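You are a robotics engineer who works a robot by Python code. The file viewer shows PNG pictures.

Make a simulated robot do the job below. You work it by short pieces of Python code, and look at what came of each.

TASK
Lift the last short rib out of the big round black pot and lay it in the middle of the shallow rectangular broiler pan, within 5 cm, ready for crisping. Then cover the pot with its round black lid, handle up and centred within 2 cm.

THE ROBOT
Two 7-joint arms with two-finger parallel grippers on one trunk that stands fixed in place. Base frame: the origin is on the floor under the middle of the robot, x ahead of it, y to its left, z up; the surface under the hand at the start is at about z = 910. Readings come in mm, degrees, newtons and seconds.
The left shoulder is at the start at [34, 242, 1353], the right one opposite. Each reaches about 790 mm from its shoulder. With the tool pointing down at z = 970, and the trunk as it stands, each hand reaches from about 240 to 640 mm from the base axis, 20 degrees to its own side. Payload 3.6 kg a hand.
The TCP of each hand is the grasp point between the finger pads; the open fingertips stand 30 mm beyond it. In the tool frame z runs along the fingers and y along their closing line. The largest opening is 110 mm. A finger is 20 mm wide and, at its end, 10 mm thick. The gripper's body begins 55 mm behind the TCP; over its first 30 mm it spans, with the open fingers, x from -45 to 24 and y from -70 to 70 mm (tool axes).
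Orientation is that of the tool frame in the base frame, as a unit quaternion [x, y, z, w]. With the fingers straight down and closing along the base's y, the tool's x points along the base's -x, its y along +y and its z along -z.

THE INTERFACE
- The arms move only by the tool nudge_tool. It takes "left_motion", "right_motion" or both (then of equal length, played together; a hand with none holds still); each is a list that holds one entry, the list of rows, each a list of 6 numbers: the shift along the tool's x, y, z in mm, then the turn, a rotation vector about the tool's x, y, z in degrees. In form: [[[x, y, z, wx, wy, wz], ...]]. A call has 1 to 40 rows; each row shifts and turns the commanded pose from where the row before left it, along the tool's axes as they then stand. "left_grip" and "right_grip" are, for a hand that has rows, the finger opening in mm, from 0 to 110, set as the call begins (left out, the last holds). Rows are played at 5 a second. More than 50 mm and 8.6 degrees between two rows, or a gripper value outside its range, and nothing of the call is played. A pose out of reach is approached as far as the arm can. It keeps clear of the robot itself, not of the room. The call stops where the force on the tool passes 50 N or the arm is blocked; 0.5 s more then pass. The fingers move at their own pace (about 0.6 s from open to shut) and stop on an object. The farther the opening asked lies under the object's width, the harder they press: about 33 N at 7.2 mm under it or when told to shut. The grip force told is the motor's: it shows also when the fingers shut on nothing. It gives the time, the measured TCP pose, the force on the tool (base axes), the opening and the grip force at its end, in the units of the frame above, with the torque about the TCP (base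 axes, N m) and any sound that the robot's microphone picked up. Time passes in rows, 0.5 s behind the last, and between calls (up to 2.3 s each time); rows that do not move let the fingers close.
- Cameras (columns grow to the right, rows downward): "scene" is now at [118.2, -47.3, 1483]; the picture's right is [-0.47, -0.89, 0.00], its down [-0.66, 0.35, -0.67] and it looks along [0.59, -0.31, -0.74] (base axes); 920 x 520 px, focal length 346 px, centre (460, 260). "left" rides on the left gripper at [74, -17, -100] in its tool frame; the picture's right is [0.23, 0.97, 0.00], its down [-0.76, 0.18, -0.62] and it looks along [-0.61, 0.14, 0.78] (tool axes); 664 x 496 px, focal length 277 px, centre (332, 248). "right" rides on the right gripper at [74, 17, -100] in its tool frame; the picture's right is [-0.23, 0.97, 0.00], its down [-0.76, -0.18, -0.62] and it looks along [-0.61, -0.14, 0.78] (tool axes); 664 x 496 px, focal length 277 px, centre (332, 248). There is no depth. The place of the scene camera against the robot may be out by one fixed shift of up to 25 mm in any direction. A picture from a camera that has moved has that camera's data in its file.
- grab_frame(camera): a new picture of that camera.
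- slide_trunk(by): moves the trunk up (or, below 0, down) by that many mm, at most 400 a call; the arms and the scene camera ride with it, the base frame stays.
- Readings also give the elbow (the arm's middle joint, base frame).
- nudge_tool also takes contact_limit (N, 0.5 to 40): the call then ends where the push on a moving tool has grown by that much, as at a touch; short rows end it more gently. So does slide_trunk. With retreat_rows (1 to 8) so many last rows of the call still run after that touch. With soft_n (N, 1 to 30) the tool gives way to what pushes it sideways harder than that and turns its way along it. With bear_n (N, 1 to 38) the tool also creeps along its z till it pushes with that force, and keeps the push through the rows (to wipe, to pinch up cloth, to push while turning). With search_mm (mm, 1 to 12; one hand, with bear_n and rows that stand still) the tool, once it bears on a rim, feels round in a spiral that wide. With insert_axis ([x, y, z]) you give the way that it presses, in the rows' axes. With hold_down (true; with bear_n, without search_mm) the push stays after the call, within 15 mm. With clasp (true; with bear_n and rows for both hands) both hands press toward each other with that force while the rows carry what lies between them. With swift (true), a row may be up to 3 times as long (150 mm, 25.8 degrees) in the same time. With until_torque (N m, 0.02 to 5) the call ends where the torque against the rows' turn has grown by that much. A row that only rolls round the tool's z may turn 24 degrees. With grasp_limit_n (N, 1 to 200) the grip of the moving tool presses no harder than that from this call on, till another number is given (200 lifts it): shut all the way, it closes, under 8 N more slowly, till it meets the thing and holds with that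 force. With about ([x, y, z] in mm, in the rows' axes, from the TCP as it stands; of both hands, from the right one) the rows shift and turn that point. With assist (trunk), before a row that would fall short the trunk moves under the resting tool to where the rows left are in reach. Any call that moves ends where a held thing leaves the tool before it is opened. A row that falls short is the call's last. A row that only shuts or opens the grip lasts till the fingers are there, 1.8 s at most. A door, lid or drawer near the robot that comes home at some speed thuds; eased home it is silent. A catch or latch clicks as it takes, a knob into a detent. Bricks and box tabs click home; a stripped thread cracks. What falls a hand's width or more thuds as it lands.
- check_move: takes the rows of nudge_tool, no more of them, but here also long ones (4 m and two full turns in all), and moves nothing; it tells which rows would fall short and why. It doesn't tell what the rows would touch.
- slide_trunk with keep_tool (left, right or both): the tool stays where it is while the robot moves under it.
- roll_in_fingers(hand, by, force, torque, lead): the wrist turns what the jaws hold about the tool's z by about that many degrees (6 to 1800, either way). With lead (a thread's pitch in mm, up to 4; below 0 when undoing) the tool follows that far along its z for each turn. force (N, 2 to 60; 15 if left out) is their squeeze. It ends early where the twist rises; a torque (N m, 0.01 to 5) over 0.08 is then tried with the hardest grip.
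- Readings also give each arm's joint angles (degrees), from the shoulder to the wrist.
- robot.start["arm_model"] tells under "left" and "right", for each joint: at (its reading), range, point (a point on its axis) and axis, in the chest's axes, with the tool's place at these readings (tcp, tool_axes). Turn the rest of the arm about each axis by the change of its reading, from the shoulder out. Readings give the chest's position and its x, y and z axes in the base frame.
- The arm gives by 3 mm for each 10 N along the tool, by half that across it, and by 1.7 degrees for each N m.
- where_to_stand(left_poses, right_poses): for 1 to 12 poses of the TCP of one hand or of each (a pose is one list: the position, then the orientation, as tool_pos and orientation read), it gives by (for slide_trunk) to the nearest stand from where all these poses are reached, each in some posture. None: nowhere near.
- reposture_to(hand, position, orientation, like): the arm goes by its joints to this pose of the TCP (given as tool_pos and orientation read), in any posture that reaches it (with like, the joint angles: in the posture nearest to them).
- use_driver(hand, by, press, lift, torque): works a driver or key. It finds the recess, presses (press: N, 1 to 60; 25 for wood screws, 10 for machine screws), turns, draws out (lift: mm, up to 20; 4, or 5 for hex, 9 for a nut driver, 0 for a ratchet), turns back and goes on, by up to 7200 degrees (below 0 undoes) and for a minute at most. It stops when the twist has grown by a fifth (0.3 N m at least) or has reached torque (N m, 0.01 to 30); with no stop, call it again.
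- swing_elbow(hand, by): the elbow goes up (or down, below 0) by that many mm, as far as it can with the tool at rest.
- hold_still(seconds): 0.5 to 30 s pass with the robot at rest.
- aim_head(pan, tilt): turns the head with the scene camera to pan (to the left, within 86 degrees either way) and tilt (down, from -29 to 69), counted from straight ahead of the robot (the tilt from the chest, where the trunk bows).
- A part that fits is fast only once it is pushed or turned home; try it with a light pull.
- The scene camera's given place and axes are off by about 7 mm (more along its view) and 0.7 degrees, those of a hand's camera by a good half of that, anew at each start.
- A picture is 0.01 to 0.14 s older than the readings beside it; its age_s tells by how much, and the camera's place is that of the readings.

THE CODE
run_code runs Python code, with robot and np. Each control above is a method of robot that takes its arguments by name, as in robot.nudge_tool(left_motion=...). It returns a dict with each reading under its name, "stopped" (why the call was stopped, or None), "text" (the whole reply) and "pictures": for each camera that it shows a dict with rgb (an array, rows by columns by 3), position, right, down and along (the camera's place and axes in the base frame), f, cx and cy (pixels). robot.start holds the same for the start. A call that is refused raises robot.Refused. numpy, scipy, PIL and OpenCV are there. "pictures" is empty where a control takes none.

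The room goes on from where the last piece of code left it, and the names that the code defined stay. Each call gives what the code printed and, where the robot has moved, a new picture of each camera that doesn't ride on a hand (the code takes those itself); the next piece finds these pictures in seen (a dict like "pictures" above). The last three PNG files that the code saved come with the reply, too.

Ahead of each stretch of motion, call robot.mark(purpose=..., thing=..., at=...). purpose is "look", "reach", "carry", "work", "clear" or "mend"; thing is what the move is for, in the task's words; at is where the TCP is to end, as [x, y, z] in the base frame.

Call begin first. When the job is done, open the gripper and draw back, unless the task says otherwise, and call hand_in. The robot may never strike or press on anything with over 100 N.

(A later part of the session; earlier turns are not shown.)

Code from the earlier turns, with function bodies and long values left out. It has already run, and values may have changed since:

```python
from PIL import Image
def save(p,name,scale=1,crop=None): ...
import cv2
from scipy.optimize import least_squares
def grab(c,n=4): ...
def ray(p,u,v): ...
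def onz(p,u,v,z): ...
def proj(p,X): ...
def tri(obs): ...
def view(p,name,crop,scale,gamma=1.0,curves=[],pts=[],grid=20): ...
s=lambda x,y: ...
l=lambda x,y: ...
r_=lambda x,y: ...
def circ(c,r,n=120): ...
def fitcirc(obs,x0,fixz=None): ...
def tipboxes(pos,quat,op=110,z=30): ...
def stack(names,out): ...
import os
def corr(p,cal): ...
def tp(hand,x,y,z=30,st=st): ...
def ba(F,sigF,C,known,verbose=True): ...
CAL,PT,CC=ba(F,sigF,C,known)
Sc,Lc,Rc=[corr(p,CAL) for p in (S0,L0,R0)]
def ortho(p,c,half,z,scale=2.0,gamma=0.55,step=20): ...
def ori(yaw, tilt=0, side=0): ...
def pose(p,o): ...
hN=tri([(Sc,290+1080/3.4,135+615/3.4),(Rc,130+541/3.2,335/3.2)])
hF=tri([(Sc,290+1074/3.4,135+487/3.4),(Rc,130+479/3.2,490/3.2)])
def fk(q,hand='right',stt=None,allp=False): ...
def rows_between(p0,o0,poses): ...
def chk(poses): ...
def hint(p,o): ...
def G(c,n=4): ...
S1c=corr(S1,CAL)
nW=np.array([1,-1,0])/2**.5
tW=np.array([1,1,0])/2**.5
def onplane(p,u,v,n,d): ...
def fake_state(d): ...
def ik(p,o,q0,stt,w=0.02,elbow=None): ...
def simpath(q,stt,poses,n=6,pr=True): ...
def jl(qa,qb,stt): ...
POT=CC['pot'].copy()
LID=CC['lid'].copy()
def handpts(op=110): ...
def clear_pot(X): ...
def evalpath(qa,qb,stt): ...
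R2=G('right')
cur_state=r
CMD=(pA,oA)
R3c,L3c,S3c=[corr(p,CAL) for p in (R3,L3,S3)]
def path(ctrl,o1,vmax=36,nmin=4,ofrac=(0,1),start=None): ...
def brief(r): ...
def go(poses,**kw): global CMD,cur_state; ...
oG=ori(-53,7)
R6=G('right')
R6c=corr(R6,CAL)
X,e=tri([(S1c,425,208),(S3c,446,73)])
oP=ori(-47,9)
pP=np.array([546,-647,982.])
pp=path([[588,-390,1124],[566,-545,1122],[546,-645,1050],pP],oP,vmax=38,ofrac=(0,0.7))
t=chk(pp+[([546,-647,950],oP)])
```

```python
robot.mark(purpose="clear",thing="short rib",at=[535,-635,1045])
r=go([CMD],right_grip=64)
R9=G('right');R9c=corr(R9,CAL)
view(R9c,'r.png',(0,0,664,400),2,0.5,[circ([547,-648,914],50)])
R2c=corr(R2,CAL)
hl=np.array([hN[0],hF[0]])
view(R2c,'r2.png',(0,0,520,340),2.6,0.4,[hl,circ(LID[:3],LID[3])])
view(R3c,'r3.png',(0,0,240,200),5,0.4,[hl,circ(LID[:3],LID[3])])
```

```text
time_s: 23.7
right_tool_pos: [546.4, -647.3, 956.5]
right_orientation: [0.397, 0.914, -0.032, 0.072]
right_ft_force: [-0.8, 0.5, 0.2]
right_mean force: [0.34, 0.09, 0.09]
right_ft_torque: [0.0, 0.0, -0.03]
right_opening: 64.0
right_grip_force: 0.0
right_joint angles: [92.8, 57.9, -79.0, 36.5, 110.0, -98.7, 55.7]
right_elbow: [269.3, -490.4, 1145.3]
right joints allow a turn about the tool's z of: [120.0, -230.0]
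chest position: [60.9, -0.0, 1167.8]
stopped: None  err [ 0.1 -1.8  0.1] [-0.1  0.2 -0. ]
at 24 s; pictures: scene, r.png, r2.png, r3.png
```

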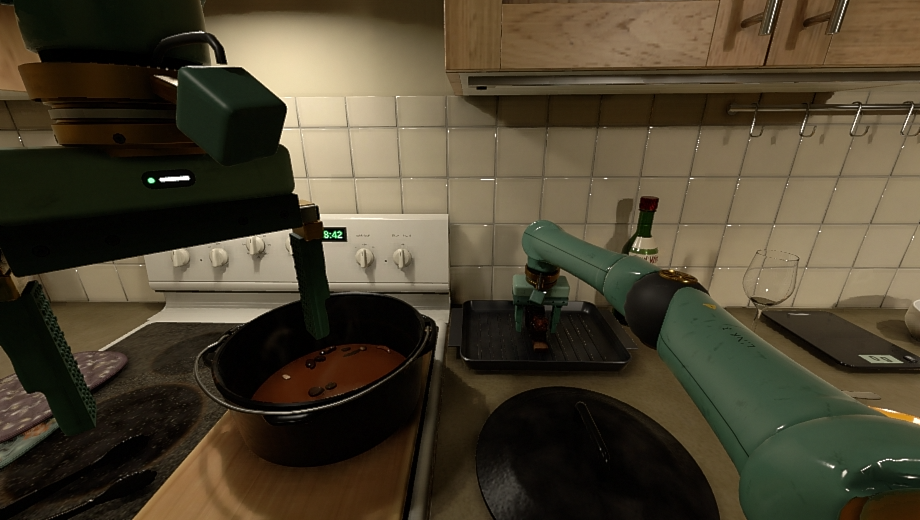

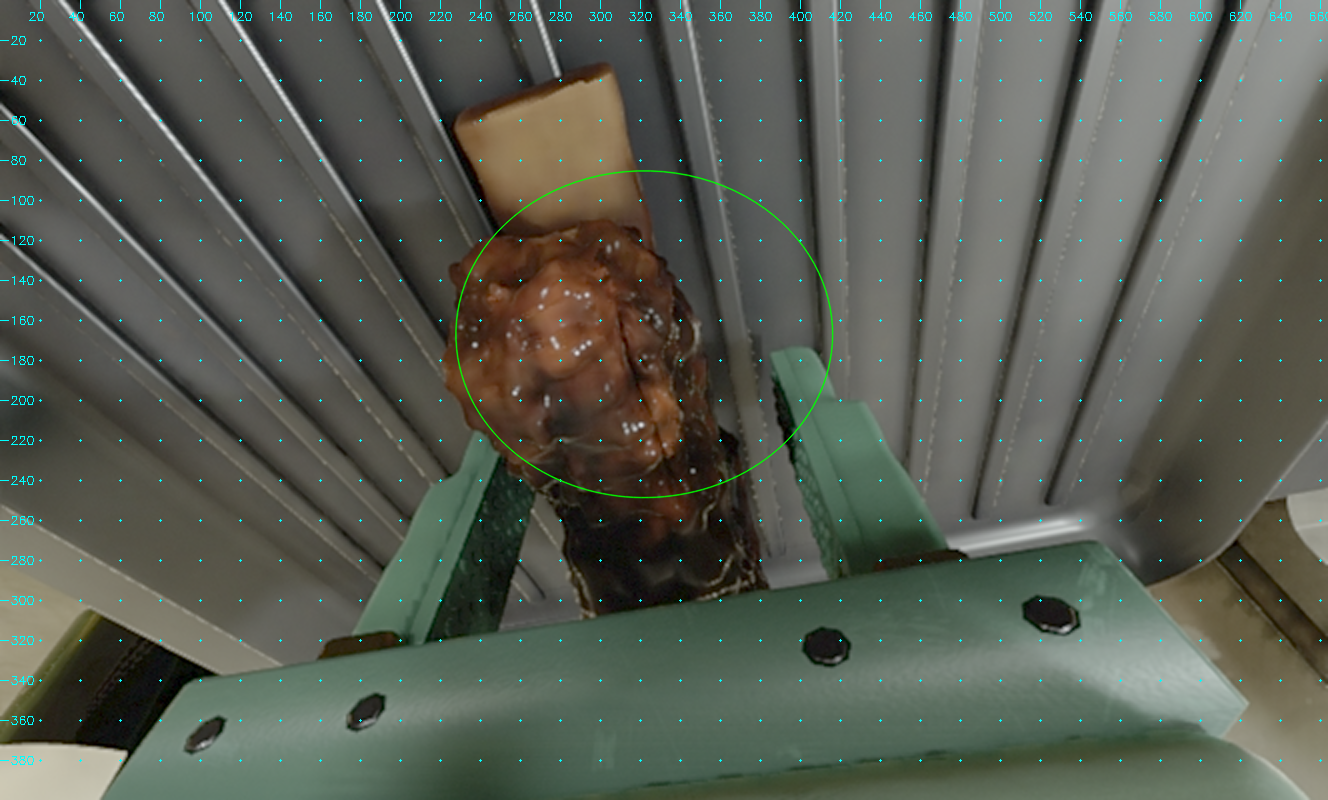

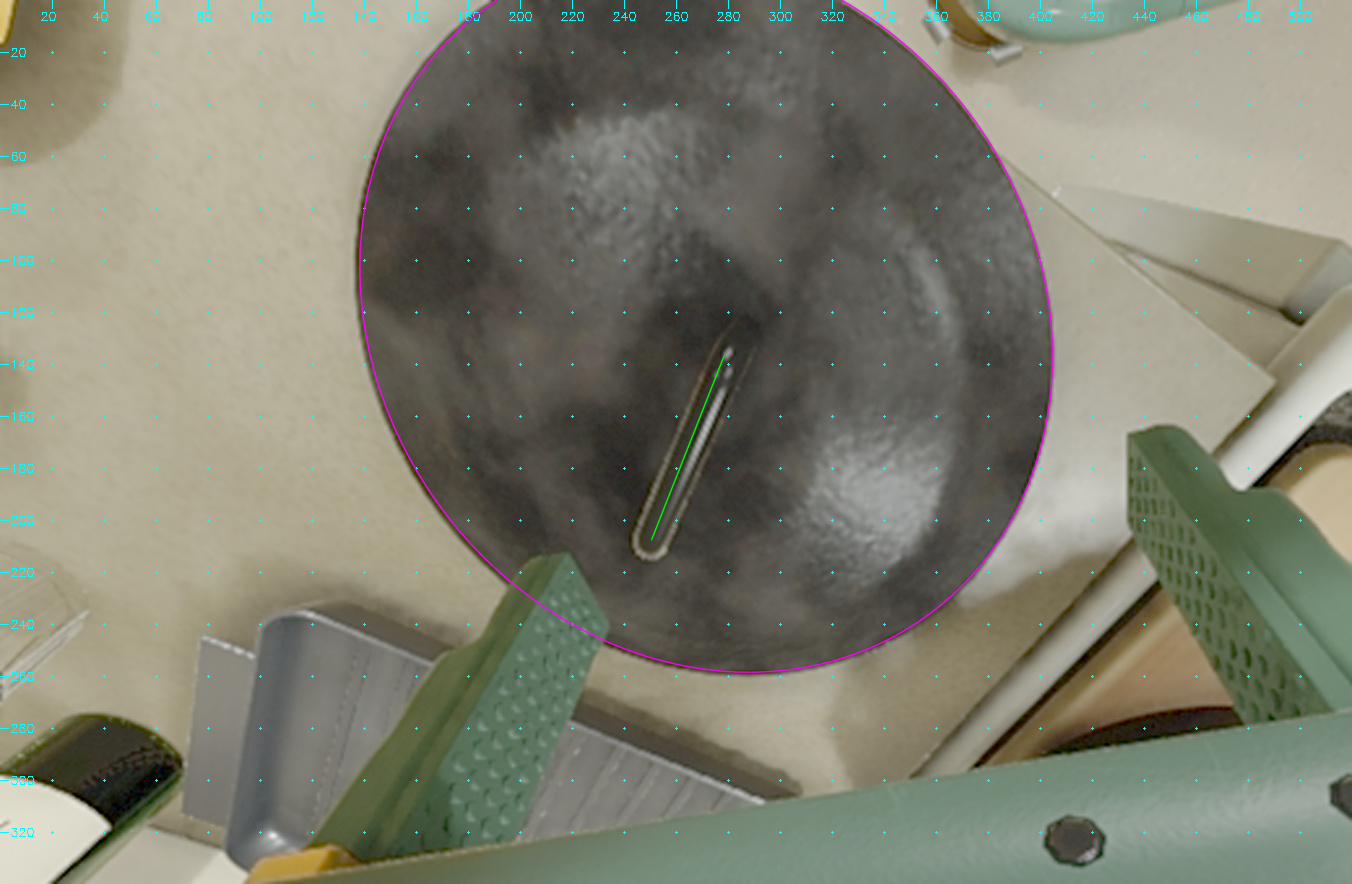

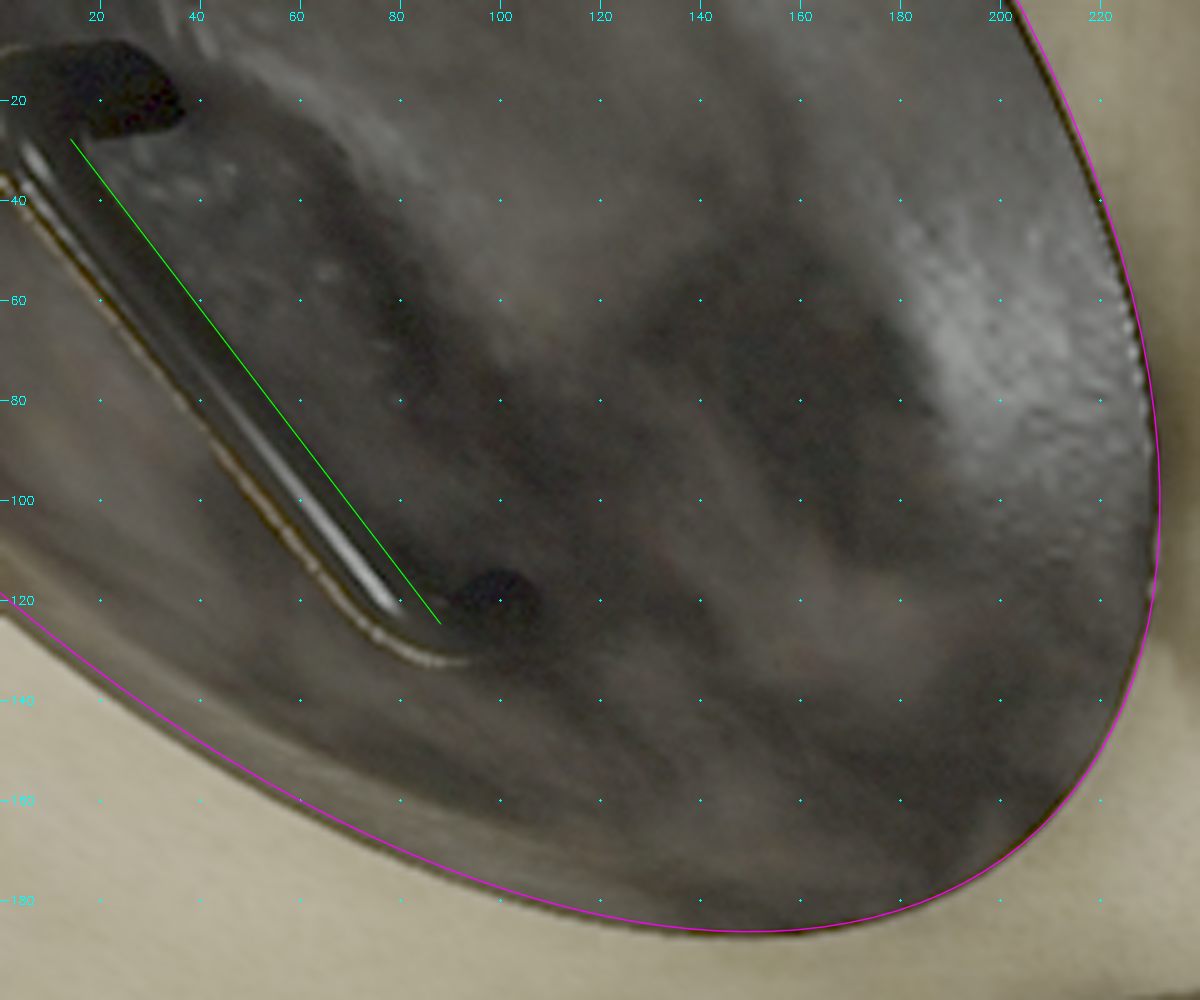

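```python
def plane(p,a,b):
    o,d1=ray(p,*a);_,d2=ray(p,*b); n=np.cross(d1,d2); n/=np.linalg.norm(n); return n,n@o
n2,d2=plane(R2c,(280.8,136.5),(250.4,208.5))
A_=onplane(R3c,8,32,n2,d2);B_=onplane(R3c,78,119,n2,d2);print(A_.round(1),B_.round(1),np.degrees(np.arctan2(*(B_-A_)[[1,0]])))
nv=np.cross(B_-A_,[0,0,1]);nv/=np.linalg.norm(nv)
f1=onplane(R3c,28,18,nv,nv@A_);f2=onplane(R3c,100,121,nv,nv@A_);print('feet',f1.round(1),f2.round(1),((f1+f2)/2).round(1))
CMD=(np.array([546.3,-647,956.5]),oP)
for tilt in (6,9,12):
    oL=ori(-40.5,tilt); pL=np.array([307,-432,982.])
    seq=[([536,-637,1035],oP),(pL+[0,0,55],oL),(pL,oL),(pL+[25,-10,80],oL),(pL+[60,-5,165],oL),([500,-340,1150],ori(-30,tilt)),([652,-233,1147],ori(-20,tilt)),([652,-233,1112],ori(-20,tilt)),([630,-230,1190],ori(-20,tilt))]
    print(tilt,chk(seq))
    simpath(np.array(cur_state['right_joint angles']),cur_state,[('',p,o) for p,o in seq],n=8)
```

```text
[ 281.9 -407.6  977.1] [ 335.7 -455.8  976.4] -41.84336157714245
feet [ 276.5 -402.8  946.4] [ 343.6 -462.9  951.7] [ 310.1 -432.9  949.1]
6 every row is in reach
 [ 102.   62.  -79.   45.  114. -113.   66.] err 0.0 margin 36 elbow [ 253. -503. 1177.]
 [ 102.  102.  -78.  135.  136. -122.  116.] err 0.0 margin 9 elbow [  41. -552. 1169.]
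 [ 100.  104.  -89.  137.  120. -109.  108.] err 0.0 margin 7 elbow [  34. -551. 1165.]
 [ 103.   97.  -75.  128.  142. -129.  118.] err 0.0 margin 8 elbow [  68. -554. 1172.]
 [ 152.   84. -111.  116.  164. -149.  134.] err 0.8 margin 0 elbow [ 125. -549. 1205.]
 [ 132.   56. -102.   95.  148. -126.  113.] err 0.0 margin 4 elbow [ 250. -485. 1264.]
 [ 118.   19.  -95.   43.  140. -124.   87.] err 0.0 margin 17 elbow [ 369. -317. 1261.]
 [ 115.   22.  -95.   49.  136. -119.   87.] err 0.0 margin 24 elbow [ 370. -332. 1244.]
 [ 124.   21.  -96.   47.  147. -130.   93.] err 0.0 margin 17 elbow [ 357. -325. 1286.]
9 every row is in reach
 [ 102.   62.  -79.   45.  114. -113.   66.] err 0.0 margin 36 elbow [ 253. -503. 1177.]
 [ 101.  103.  -78.  137.  133. -121.  116.] err 0.0 margin 7 elbow [  36. -552. 1169.]
 [ 100.  105.  -89.  139.  116. -107.  109.] err 0.0 margin 5 elbow [  30. -551. 1165.]
 [ 103.   98.  -74.  131.  139. -127.  118.] err 0.0 margin 6 elbow [  64. -554. 1172.]
 [ 131.   85.  -89.  118.  164. -153.  138.] err 0.5 margin 0 elbow [ 128. -550. 1194.]
 [ 117.   57.  -82.   98.  148. -139.  124.] err 0.0 margin 3 elbow [ 262. -489. 1227.]
 [ 110.   21.  -73.   49.  127. -135.   97.] err 0.0 margin 18 elbow [ 375. -326. 1228.]
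 [ 106.   23.  -72.   54.  123. -131.   96.] err 0.0 margin 30 elbow [ 375. -338. 1206.]
 [ 116.   22.  -76.   53.  137. -141.  104.] err 0.0 margin 23 elbow [ 366. -334. 1256.]
12 every row is in reach
 [ 102.   62.  -79.   45.  114. -113.   66.] err 0.0 margin 36 elbow [ 253. -503. 1177.]
 [ 101.  104.  -77.  140.  129. -119.  116.] err 0.0 margin 4 elbow [  32. -551. 1170.]
 [ 100.  105.  -89.  141.  113. -106.  110.] err 0.0 margin 3 elbow [  26. -550. 1165.]
 [ 102.   99.  -74.  133.  135. -126.  118.] err 0.0 margin 4 elbow [  59. -554. 1172.]
 [ 111.   85.  -68.  120.  164. -157.  142.] err 0.1 margin 0 elbow [ 129. -550. 1186.]
 [ 105.   56.  -65.  100.  152. -154.  137.] err 0.0 margin 2 elbow [ 275. -485. 1195.]
 [  98.   16.  -43.   54.  117. -159.  111.] err 0.1 margin 3 elbow [ 386. -309. 1179.]
 [  93.   17.  -41.   59.  112. -156.  110.] err 0.0 margin 6 elbow [ 385. -314. 1150.]
 [ 107.   20.  -55.   57.  134. -161.  119.] err 0.0 margin 3 elbow [ 377. -327. 1218.]
at 24 s; pictures: scene
```

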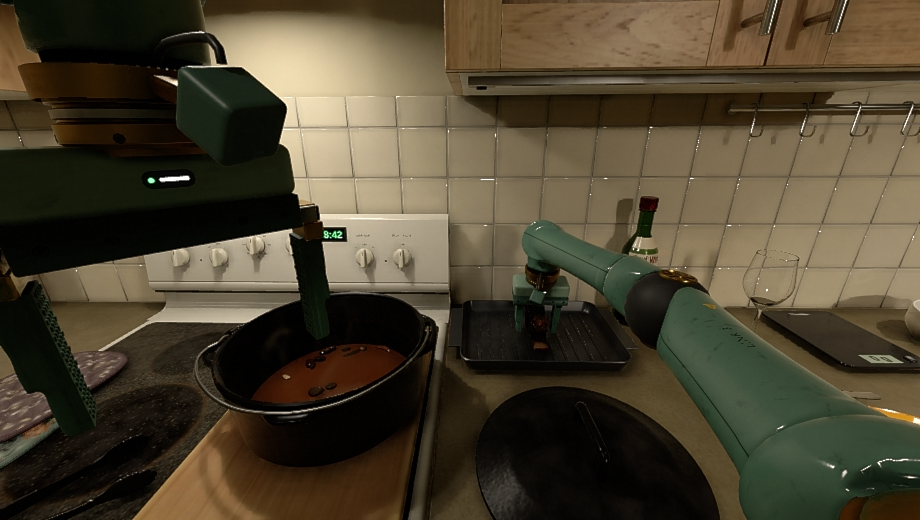

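```python
oL=ori(-41.8,8); bar=np.array([309,-432.2,977.]); pL=bar-oL.apply([0,0,11.5]); pLpre=pL-oL.apply([0,0,42])
pp=path([[540,-640,1062],[298,-422,1075],pLpre],oL,vmax=38,ofrac=(0.25,0.9))
print(pL,[p.round().tolist() for p,o in pp])
t=chk(pp+[(pL,oL)]);print(t)
if 'short' not in t:
    robot.mark(purpose="reach",thing="round black lid",at=pL.tolist())
    r=go(pp)
    R10=G('right');R10c=corr(R10,CAL)
    view(R10c,'r.png',(0,0,664,400),2,0.45,[np.array([A_,B_]),circ(LID[:3],LID[3]),circ([547,-648,914],50)]+tipboxes(pL,oL.as_quat(),14),[bar])
```

```text
[ 307.80687262 -431.13322101  988.38808279] [[545.0, -646.0, 966.0], [541.0, -642.0, 990.0], [526.0, -628.0, 1021.0], [505.0, -608.0, 1043.0], [479.0, -585.0, 1057.0], [453.0, -561.0, 1064.0], [425.0, -537.0, 1068.0], [398.0, -512.0, 1069.0], [370.0, -487.0, 1069.0], [343.0, -463.0, 1066.0], [317.0, -439.0, 1056.0], [304.0, -428.0, 1040.0], [303.0, -427.0, 1030.0]]
every row is in reach
time_s: 27.6
right_tool_pos: [303.2, -428.2, 1029.4]
right_orientation: [0.355, 0.932, -0.026, 0.066]
right_ft_force: [0.4, -0.5, 0.4]
right_ft_torque: [-0.01, 0.01, 0.01]
right_opening: 64.0
right_grip_force: 0.1
right_joint angles: [106.1, 103.0, -82.6, 138.5, 133.5, -122.1, 118.8]
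right_elbow: [37.7, -553.3, 1164.2]
right joints allow a turn about the tool's z of: [60.0, -320.0]
chest position: [60.8, 0.1, 1167.7]
stopped: None  err [-0.2 -1.  -0.6] [-0.2 -0.   0.1]
at 28 s; pictures: scene, r.png
```

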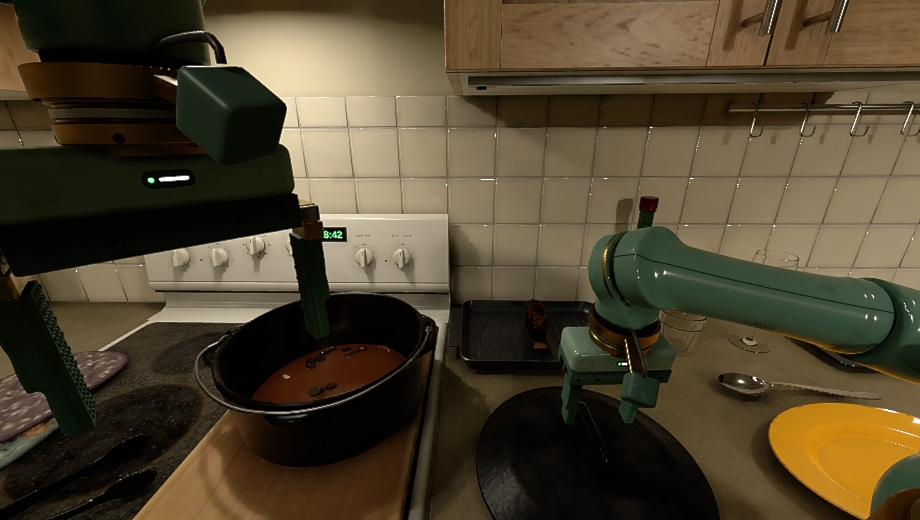

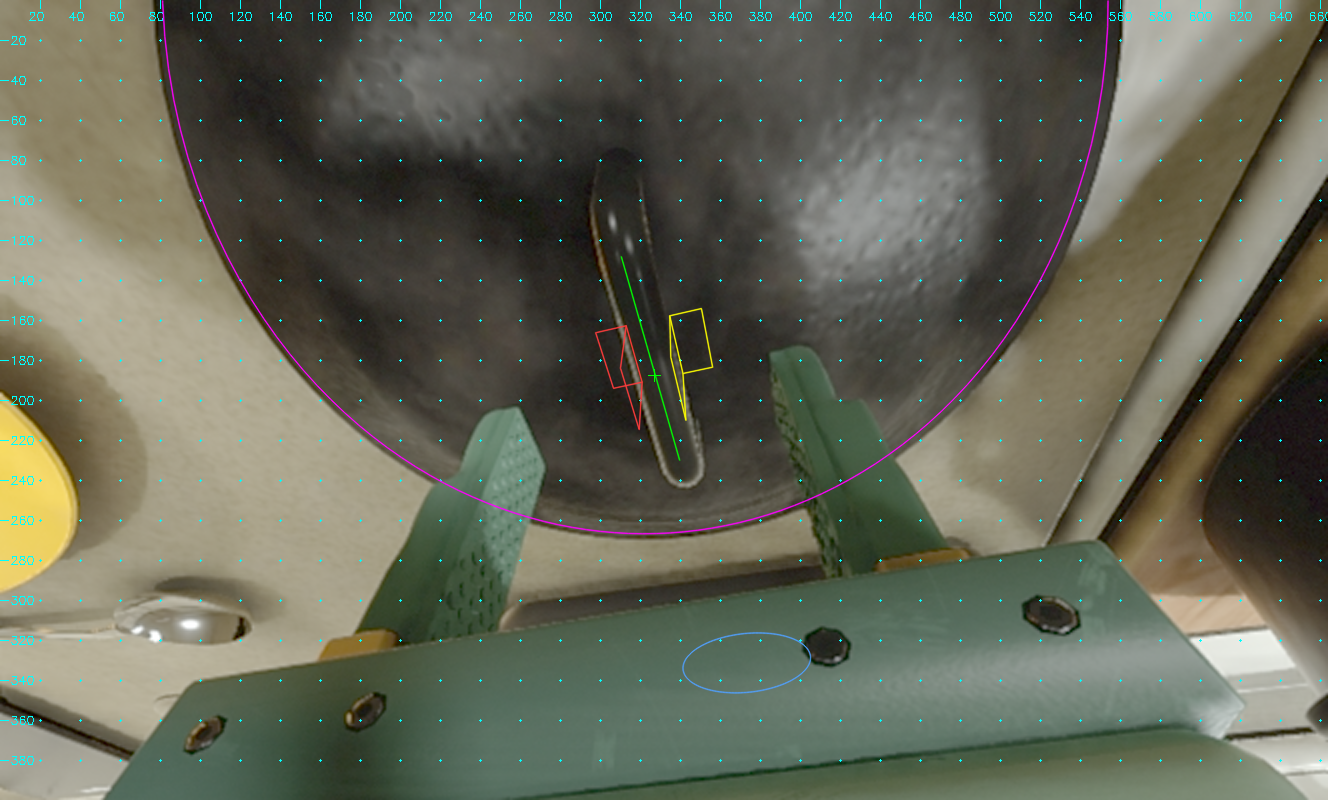

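```python
from scipy.ndimage import map_coordinates, gaussian_filter1d
def edgepts(p,c,span=9,n=90,sign=1,mask=None,thr=0.05):
    g=(p['f32'].mean(2)/255)**0.5; out=[]
    for a in np.linspace(0,2*np.pi,n,endpoint=False):
        rr=np.linspace(c[3]-span,c[3]+span,73)
        X=np.stack([c[0]+rr*np.cos(a),c[1]+rr*np.sin(a),np.full(len(rr),c[2])],1)
        if np.min((X-p['position'])@p['along'])<20: continue
        uv=proj(p,X)
        if uv.min()<3 or uv[:,0].max()>g.shape[1]-3 or uv[:,1].max()>g.shape[0]-3: continue
        col=np.stack([map_coordinates(p['f32'][...,k],[uv[:,1]-.5,uv[:,0]-.5],order=1) for k in range(3)],1)
        if np.any(col[:,1]>col[:,0]+4): continue
        if mask is not None and not mask(uv[36],np.degrees(a)): continue
        v=map_coordinates(g,[uv[:,1]-.5,uv[:,0]-.5],order=1); d=sign*gaussian_filter1d(v,2.5,order=1); i=np.argmax(d)
        if 3<i<69 and sign*(v[min(72,i+10)]-v[max(0,i-10)])>thr: out.append((p,uv[i,0],uv[i,1]))
    return out
def fitc(obs,x0,fix={}):
    def full(x):
        x=np.array(x)
        for k,v in fix.items(): x[k]=v
        return x
    f=lambda x:[np.linalg.norm(onz(p,u,v,full(x)[2])[:2]-full(x)[:2])-full(x)[3] for p,u,v in obs]
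    q=least_squares(f,x0,loss='cauchy',f_scale=1.0); return full(q.x),len(obs),np.median(np.abs(q.fun)).round(2)
E=[edgepts(p,[309,-432,914,153]) for p in (Rc,R2c,R3c,R10c)]
LID2,n_,m_=fitc(sum(E,[]),LID);print(LID2.round(1),n_,m_)
for e in E: print(fitc(e,LID2,{2:LID2[2]}))
```

```text
[ 308.7 -432.1  916.   151.9] 237 0.47
(array([ 307.54667432, -431.84016679,  915.97891748,  151.40327601]), 82, np.float64(0.28))
(array([ 308.57851777, -432.12237083,  915.97891748,  151.71317988]), 68, np.float64(0.18))
(array([ 308.58766638, -431.37154191,  915.97891748,  153.18927374]), 38, np.float64(0.13))
(array([ 309.06422314, -431.11997871,  915.97891748,  152.48750769]), 49, np.float64(0.12))
at 28 s; pictures: none, as the robot has not moved
```

```python
bar=np.array([309,-431.3,977.]); pL=bar-oL.apply([0,0,11.0])
robot.mark(purpose="reach",thing="round black lid",at=pL.tolist())
r=go(path([pL],oL,vmax=14),right_grip=38,grasp_limit_n=200)
if not r['stopped'] and np.linalg.norm(r['right_ft_force'])<4:
    r=go([CMD],right_grip=0)
    R11=G('right');R11c=corr(R11,CAL); stG=r
    view(R11c,'r.png',(0,0,664,400),2,0.45,[np.array([A_,B_]),circ(LID2[:3],LID2[3])],[bar])
    if 6<r['right_opening']<20:
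        robot.mark(purpose="carry",thing="round black lid",at=[653,-233,1122])
        r=go(path([pL+[12,-4,65]],oL,vmax=16))
        R12=G('right');R12c=corr(R12,CAL)
        dd=np.array(r['right_tool_pos'])-stG['right_tool_pos']
        view(R12c,'r2.png',(0,0,664,400),2,0.45,[np.array([A_,B_])+dd,circ(LID2[:3]+dd,LID2[3])],[bar+dd])
```

```text
time_s: 29.1
right_tool_pos: [306.6, -430.7, 986.7]
right_orientation: [0.356, 0.932, -0.026, 0.065]
right_ft_force: [-0.4, 0.2, 0.0]
right_ft_torque: [0.0, 0.01, 0.02]
right_opening: 38.0
right_grip_force: 0.1
right_joint angles: [103.4, 103.6, -90.5, 138.3, 120.0, -111.0, 112.3]
right_elbow: [34.5, -550.5, 1162.4]
right joints allow a turn about the tool's z of: [60.0, -290.0]
chest position: [60.8, 0.1, 1167.7]
stopped: None  err [-1.3 -0.4 -1.2] [-0.1  0.1 -0. ]
time_s: 29.9
right_tool_pos: [306.5, -428.1, 986.5]
right_orientation: [0.357, 0.932, -0.024, 0.066]
right_ft_force: [0.0, 0.3, -0.3]
right_mean force: [0.56, 0.6, -0.06]
right_ft_torque: [0.05, 0.04, -0.1]
right_opening: 12.5
right_grip_force: 32.9
right_joint angles: [103.3, 103.6, -90.6, 138.5, 119.9, -110.8, 112.5]
right_elbow: [34.5, -550.5, 1162.4]
right joints allow a turn about the tool's z of: [60.0, -290.0]
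chest position: [60.9, 0.3, 1167.7]
stopped: None  err [-1.4  2.2 -1.4] [ 0.1 -0.1 -0.1]
time_s: 31.5
right_tool_pos: [319.2, -434.9, 1050.1]
right_orientation: [0.356, 0.932, -0.026, 0.066]
right_ft_force: [-0.7, 0.1, -0.2]
right_ft_torque: [0.0, 0.0, 0.02]
right_opening: 0.1
right_grip_force: 25.0
right_joint angles: [106.6, 99.5, -79.5, 133.6, 138.4, -126.8, 120.4]
right_elbow: [55.3, -553.5, 1167.1]
right joints allow a turn about the tool's z of: [50.0, -300.0]
chest position: [60.7, 0.3, 1167.7]
stopped in row 7 (right hand): the held thing left the tool; the commanded pose is now the measured one
stopped: stopped in row 7 (right hand): the held thing left the tool; the commanded pose is now the measured one  err [-0.7 -0.6 -2.8] [-0.2 -0.  -0. ]
at 32 s; pictures: scene, r.png, r2.png
```

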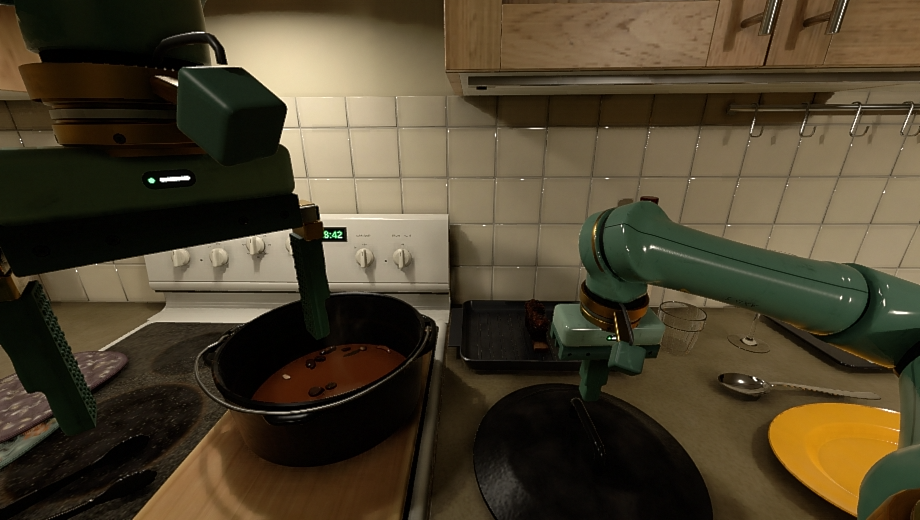

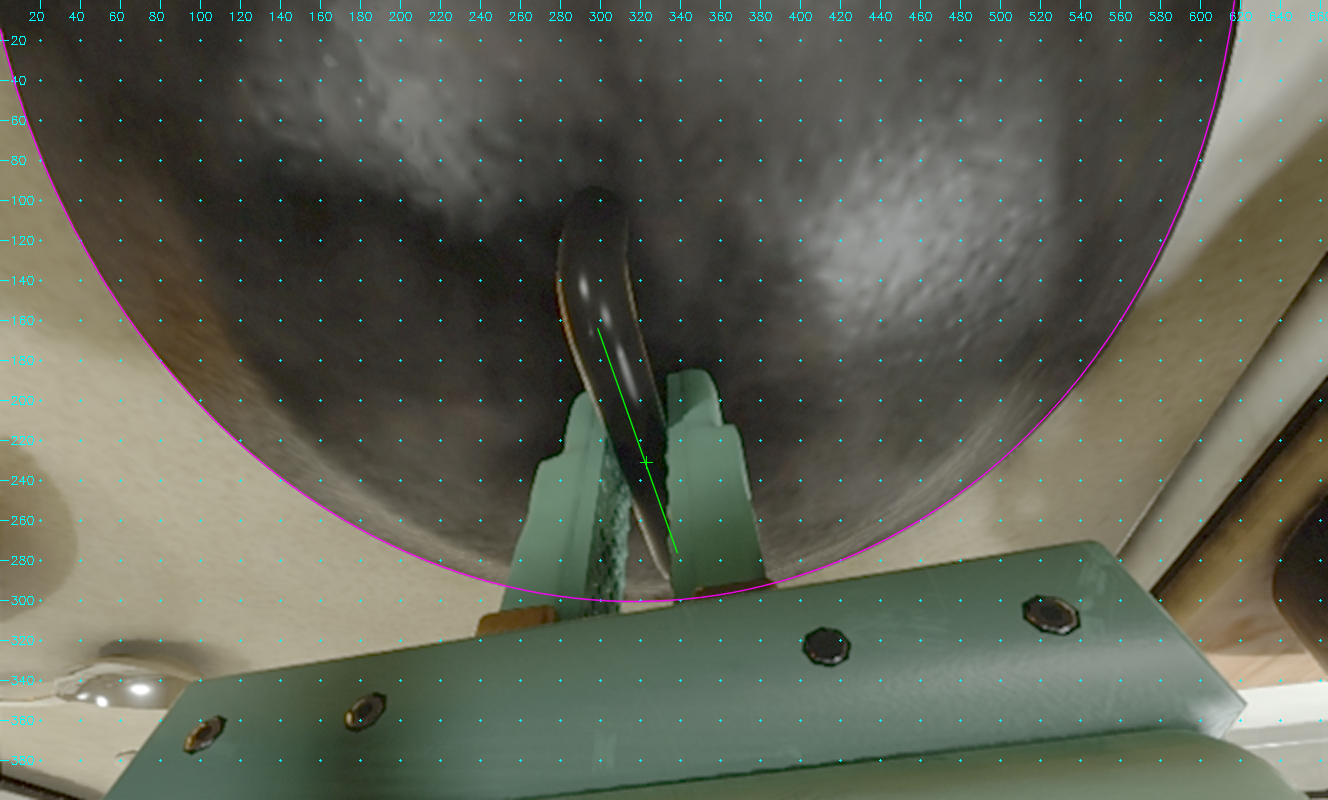

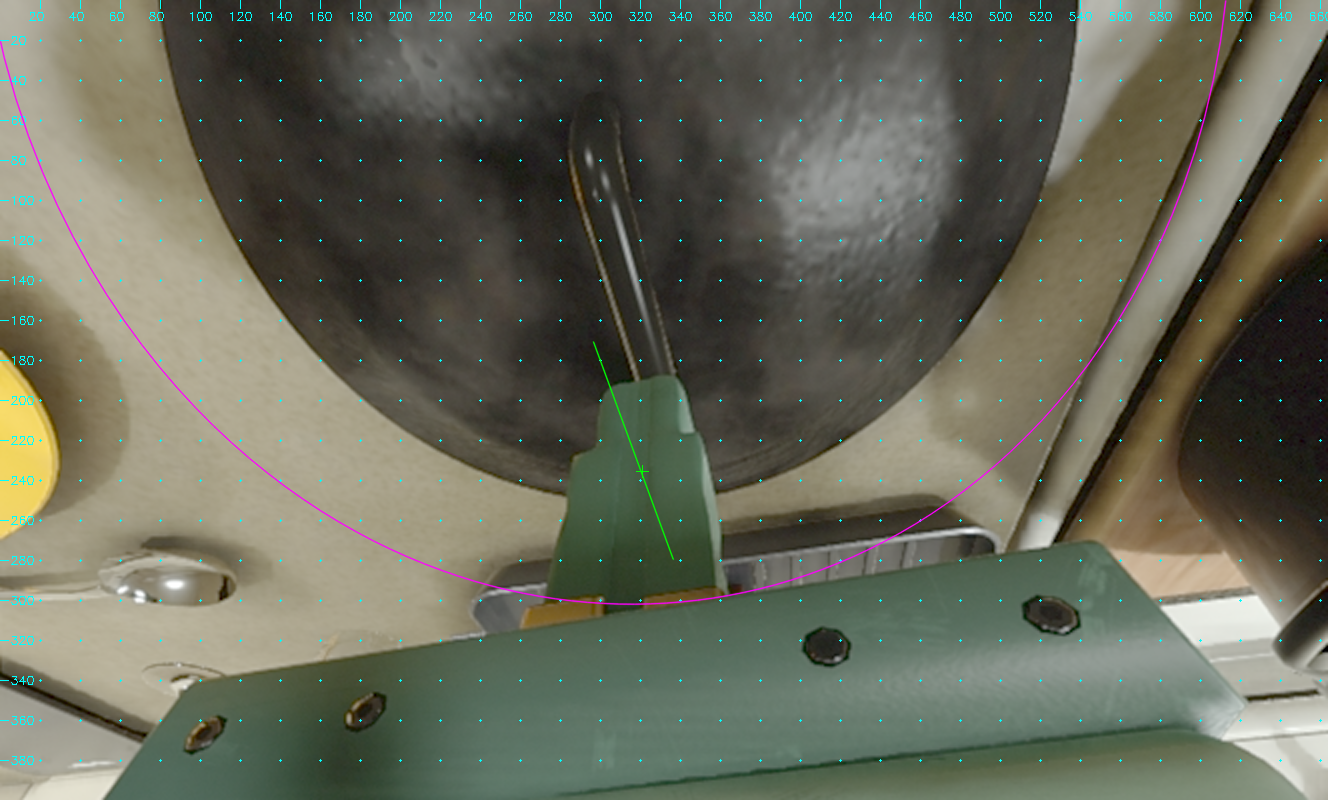

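```python
print(r['text'][-400:])
e=edgepts(R12c,[316,-433,916,152.4],span=14); LID3=fitc(e,[316,-433,916,152],{2:916})[0];print(fitc(e,[316,-433,916,152],{2:916}))
e=edgepts(R11c,LID2,span=9); print(fitc(e,LID2,{2:916}))
a_=onz(R12c,298.5,90,977);b_=onz(R12c,327,185,977);print(a_,b_,np.degrees(np.arctan2(*(b_-a_)[[1,0]])))
def vortho(p,c,u,half,zr,scale=8,gamma=0.35):
    w=int(2*half*scale);h=int((zr[1]-zr[0])*scale)
    ii,jj=np.meshgrid(np.arange(h),np.arange(w),indexing='ij'); t=jj/scale-half
    X=np.stack([c[0]+t*u[0],c[1]+t*u[1],zr[1]-ii/scale],-1).reshape(-1,3)
    uv=proj(p,X).reshape(h,w,2).astype(np.float32)-0.5
    im=(255*(p['f32'].astype(np.float32)/255)**gamma*1.6)
    o=cv2.remap(im,uv[...,0],uv[...,1],cv2.INTER_CUBIC).clip(0,255).astype(np.uint8).copy()
    for z in range(zr[0],zr[1],10):
        i=int((zr[1]-z)*scale); cv2.putText(o,str(z),(0,i+4),0,0.4,(0,255,255),1)
        for t in range(-half,half,10): cv2.circle(o,(int((t+half)*scale),i),1,(0,255,255),-1)
    return o
ub=np.array([np.cos(np.radians(-41.8)),np.sin(np.radians(-41.8)),0])
Image.fromarray(np.vstack([vortho(p,[309,-431.3],ub,70,(930,1000),7) for p in (R3c,R6c)])).save('v.png')
nv=np.cross(ub,[0,0,1])
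print('near foot',tri([(R10c,309.5,74),(R11c,297,93),(R2c,287,121),(Sc,290+1063/3.4,135+657/3.4)]))
def oside(barYaw,theta):
    return ori(barYaw,0,90-theta)
oS=oside(-41.8,29); print(oS.as_matrix().round(2))
bar2=np.array([LID3[0],LID3[1],977.]); pS=bar2-oS.apply([0,0,16]); pSpre=pS-oS.apply([0,0,45])
seq=[(pSpre+[0,0,40],oside(-41.8,45)),(pSpre,oS),(pS,oS),(pS+[10,0,165],oS),([500,-350,1152],oside(-50,29)),([642,-240,1150],oside(-60,29)),([642,-240,1112],oside(-60,29)),([560,-287,1175],oside(-60,29))]
print(chk(seq)); simpath(np.array(cur_state['right_joint angles']),cur_state,[('',p,o) for p,o in seq],n=8)
```

```text
right_elbow: [55.3, -553.5, 1167.1]
right joints allow a turn about the tool's z of: [50.0, -300.0]
trunk travel left (down, up): [-280.0, 483.0]
chest position: [60.7, 0.3, 1167.7]
chest axes: [[0.9861, 0.0, -0.1659], [0.0, 1.0, 0.0001], [0.1659, -0.0001, 0.9861]]
head pan, tilt: [-43.0, 20.1]
stopped in row 7 (right hand): the held thing left the tool; the commanded pose is now the measured one
(array([ 317.09993743, -433.19055053,  916.        ,  151.80707608]), 47, np.float64(0.11))
(array([ 309.45638881, -431.61747437,  916.        ,  152.62758699]), 43, np.float64(0.11))
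[ 288.32297491 -408.01996236  977.        ] [ 333.16559196 -447.27375961  977.        ] -41.19786864803037
near foot (array([ 271.84968559, -397.92348422,  942.08106834]), [array([-4. ,  1.9]), array([-3.4,  0.1]), array([2.5, 1.2]), array([-0.7, -0.1])])
[[-0.75  0.32  0.58]
 [ 0.67  0.36  0.65]
 [ 0.    0.87 -0.48]]
every row is in reach
 [ 129.  129.  -98.  120.  150. -103.   71.] err 0.0 margin 11 elbow [ -68. -502. 1075.]
 [ 140.  138. -111.  115.  153.  -99.   56.] err 0.0 margin 9 elbow [ -77. -470. 1019.]
 [ 144.  139. -119.  118.  144.  -92.   56.] err 0.0 margin 8 elbow [ -64. -467. 1002.]
 [138. 121. -94. 118. 160. -97.  79.] err 0.0 margin 4 elbow [ -27. -522. 1077.]
 [ 136.   90. -111.  115.  128.  -52.   84.] err 0.0 margin 9 elbow [ 109. -553. 1173.]
 [ 130.   56. -117.   99.   96.  -31.  119.] err 0.0 margin 30 elbow [ 258. -484. 1253.]
 [ 126.   56. -118.  101.   86.  -27.  123.] err 0.0 margin 29 elbow [ 261. -486. 1239.]
 [ 139.   73. -116.  115.  101.  -42.  118.] err 0.0 margin 29 elbow [ 179. -531. 1229.]
at 32 s; pictures: scene, v.png
```

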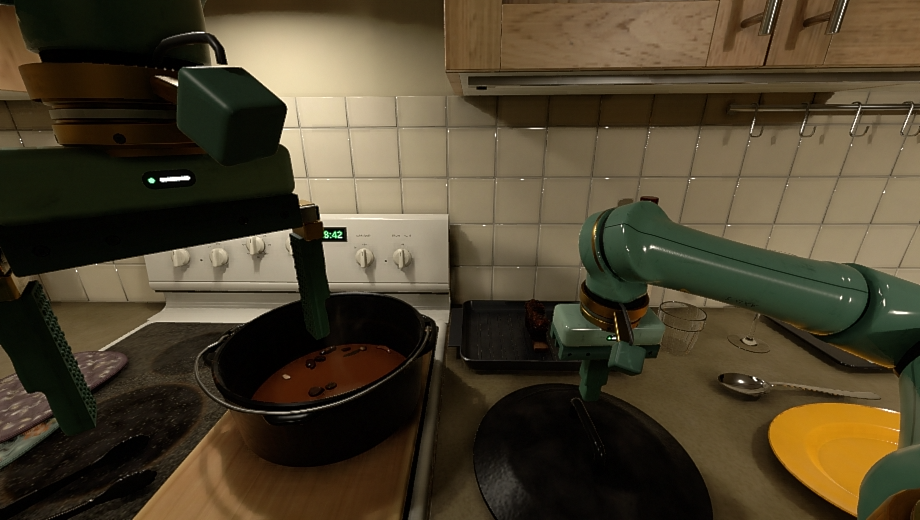

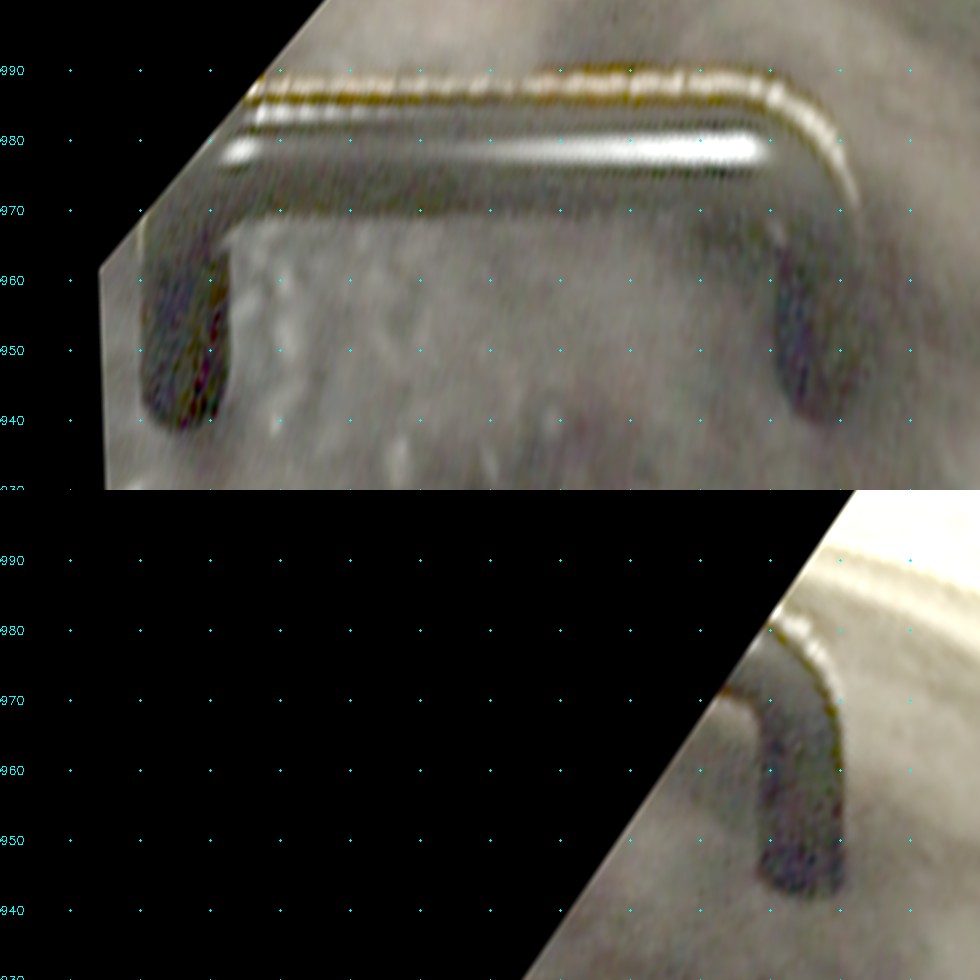

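```python
oS=oside(-41.3,28); bar2=np.array([317.1,-433.1,978.]); pS=bar2-oS.apply([0,0,13]); pSpre=pS-oS.apply([0,0,40])
pp=path([pSpre+[-6,-6,25],pSpre],oS,vmax=20)
t=chk(pp+[(pS,oS)]);print(t,len(pp))
if 'short' not in t:
    robot.mark(purpose="mend",thing="round black lid",at=pS.tolist())
    r=go(pp,right_grip=23)
    R13=G('right');R13c=corr(R13,CAL); S13=G('scene');S13c=corr(S13,CAL)
    ub=np.array([np.cos(np.radians(-41.3)),np.sin(np.radians(-41.3)),0])
    def hcurve(b,ub): return np.array([b-45*ub-[0,0,32],b-45*ub-[0,0,10],b-36*ub,b+36*ub,b+45*ub-[0,0,10],b+45*ub-[0,0,32]])
    view(R13c,'r.png',(0,0,664,400),2,0.45,[hcurve(bar2,ub),circ(LID3[:3],LID3[3])]+tipboxes(pS,oS.as_quat(),23),[bar2])
    view(S13c,'s.png',(450,300,850,520),3,0.45,[hcurve(bar2,ub)])
```

```text
every row is in reach 14
time_s: 34.8
right_tool_pos: [287.8, -468.3, 1002.1]
right_orientation: [0.303, 0.801, 0.483, 0.182]
right_ft_force: [0.0, -0.3, -1.0]
right_ft_torque: [0.01, -0.01, 0.07]
right_opening: 23.2
right_grip_force: 0.2
right_joint angles: [136.8, 136.9, -112.6, 114.9, 152.6, -94.0, 52.0]
right_elbow: [-79.3, -476.6, 1028.8]
right joints allow a turn about the tool's z of: [140.0, -250.0]
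chest position: [60.7, 0.1, 1168.1]
stopped: None  err [ 1.6 -0.  -0.8] [ 0.2 -0.1 -0.1]
at 35 s; pictures: scene, r.png, s.png
```

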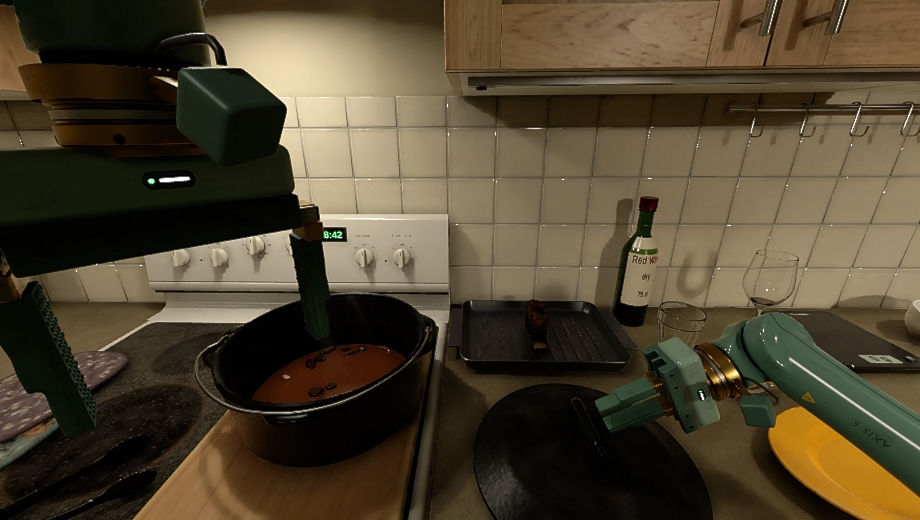

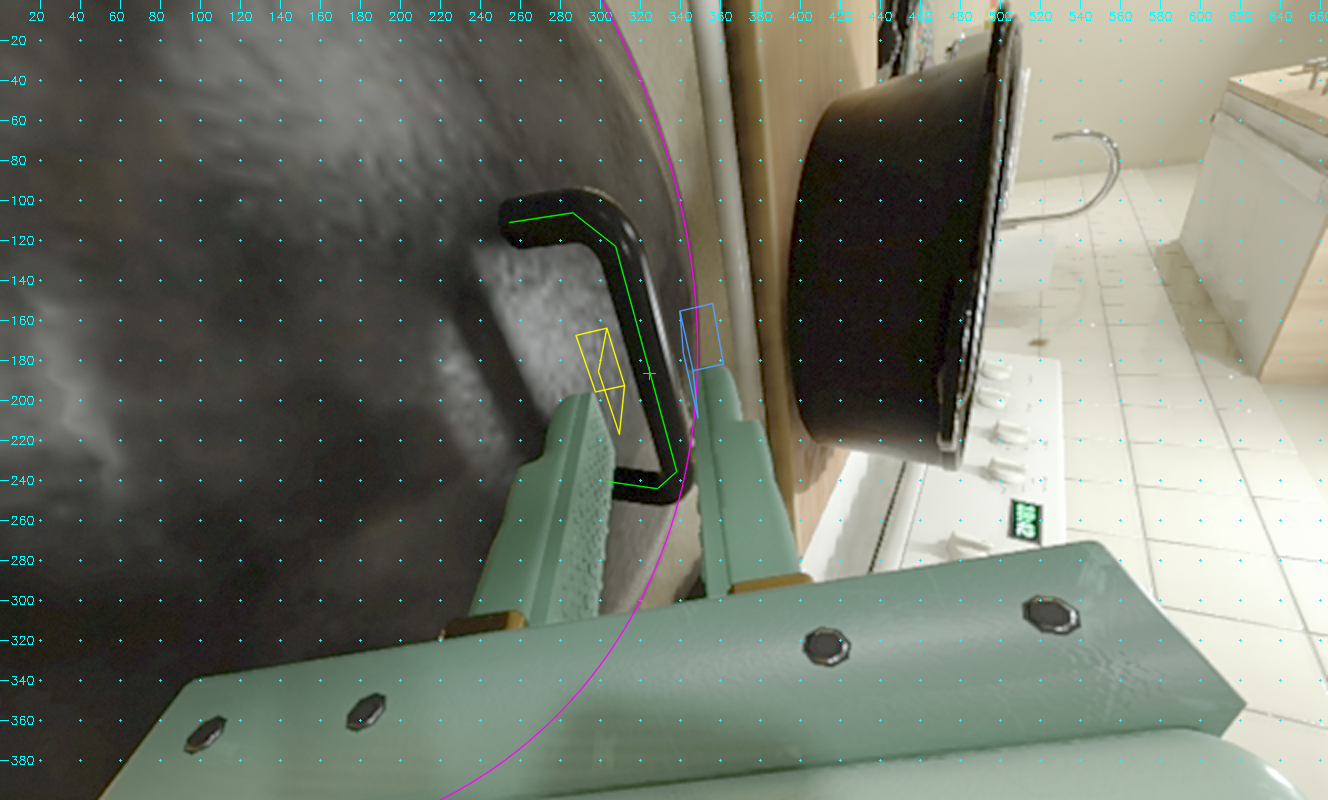

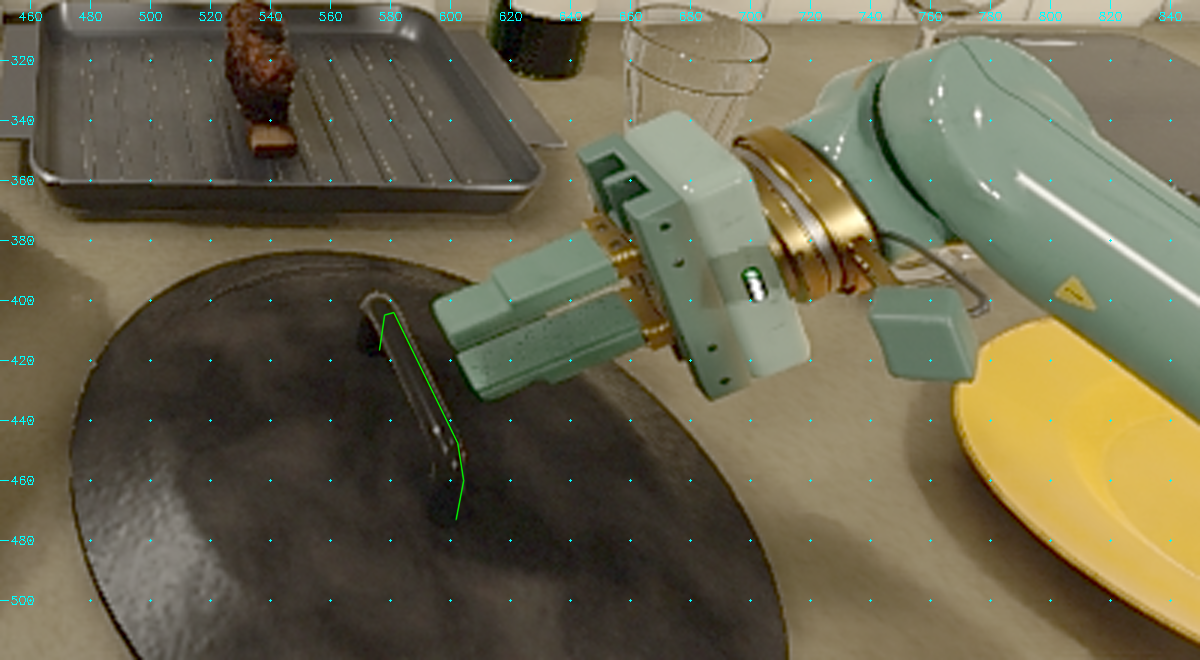

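```python
pS=bar2-oS.apply([0,0,12.5])+[0,0,2.0]
r=go([(pSpre+(pS-pSpre)*i/9,oS) for i in range(1,10)],contact_limit=5)
R14=G('right');R14c=corr(R14,CAL)
view(R14c,'r.png',(0,0,664,400),2,0.45,[hcurve(bar2,ub),circ(LID3[:3],LID3[3])],[bar2])
if not r['stopped']:
    r=go([CMD],right_grip=0); stG=r
    R15=G('right');R15c=corr(R15,CAL)
    view(R15c,'r2.png',(0,0,664,400),2,0.45,[hcurve(bar2,ub),circ(LID3[:3],LID3[3])],[bar2])
```

```text
time_s: 37.2
right_tool_pos: [309.7, -440.8, 986.2]
right_orientation: [0.303, 0.801, 0.483, 0.181]
right_ft_force: [-0.7, 0.6, 0.1]
right_ft_torque: [0.02, 0.0, 0.02]
right_opening: 23.2
right_grip_force: 0.0
right_joint angles: [140.4, 136.5, -119.3, 118.6, 145.5, -87.4, 52.2]
right_elbow: [-70.3, -473.5, 1017.5]
right joints allow a turn about the tool's z of: [150.0, -240.0]
chest position: [60.8, 0.1, 1167.3]
stopped: None  err [-0.1  0.6  0.3] [ 0.2  0.  -0. ]
time_s: 37.8
right_tool_pos: [309.7, -440.1, 985.3]
right_orientation: [0.301, 0.802, 0.482, 0.183]
right_ft_force: [-1.8, 0.5, -0.2]
right_mean force: [-0.69, 0.09, -0.34]
right_ft_torque: [-0.15, -0.06, 0.13]
right_opening: 12.7
right_grip_force: 33.2
right_joint angles: [140.4, 136.5, -119.4, 118.5, 145.3, -87.4, 51.9]
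right_elbow: [-70.3, -473.5, 1017.5]
right joints allow a turn about the tool's z of: [150.0, -240.0]
chest position: [60.1, -0.1, 1167.7]
stopped: None  err [-0.1  1.3 -0.6] [-0.1 -0.2  0. ]
at 38 s; pictures: scene, r.png, r2.png
```

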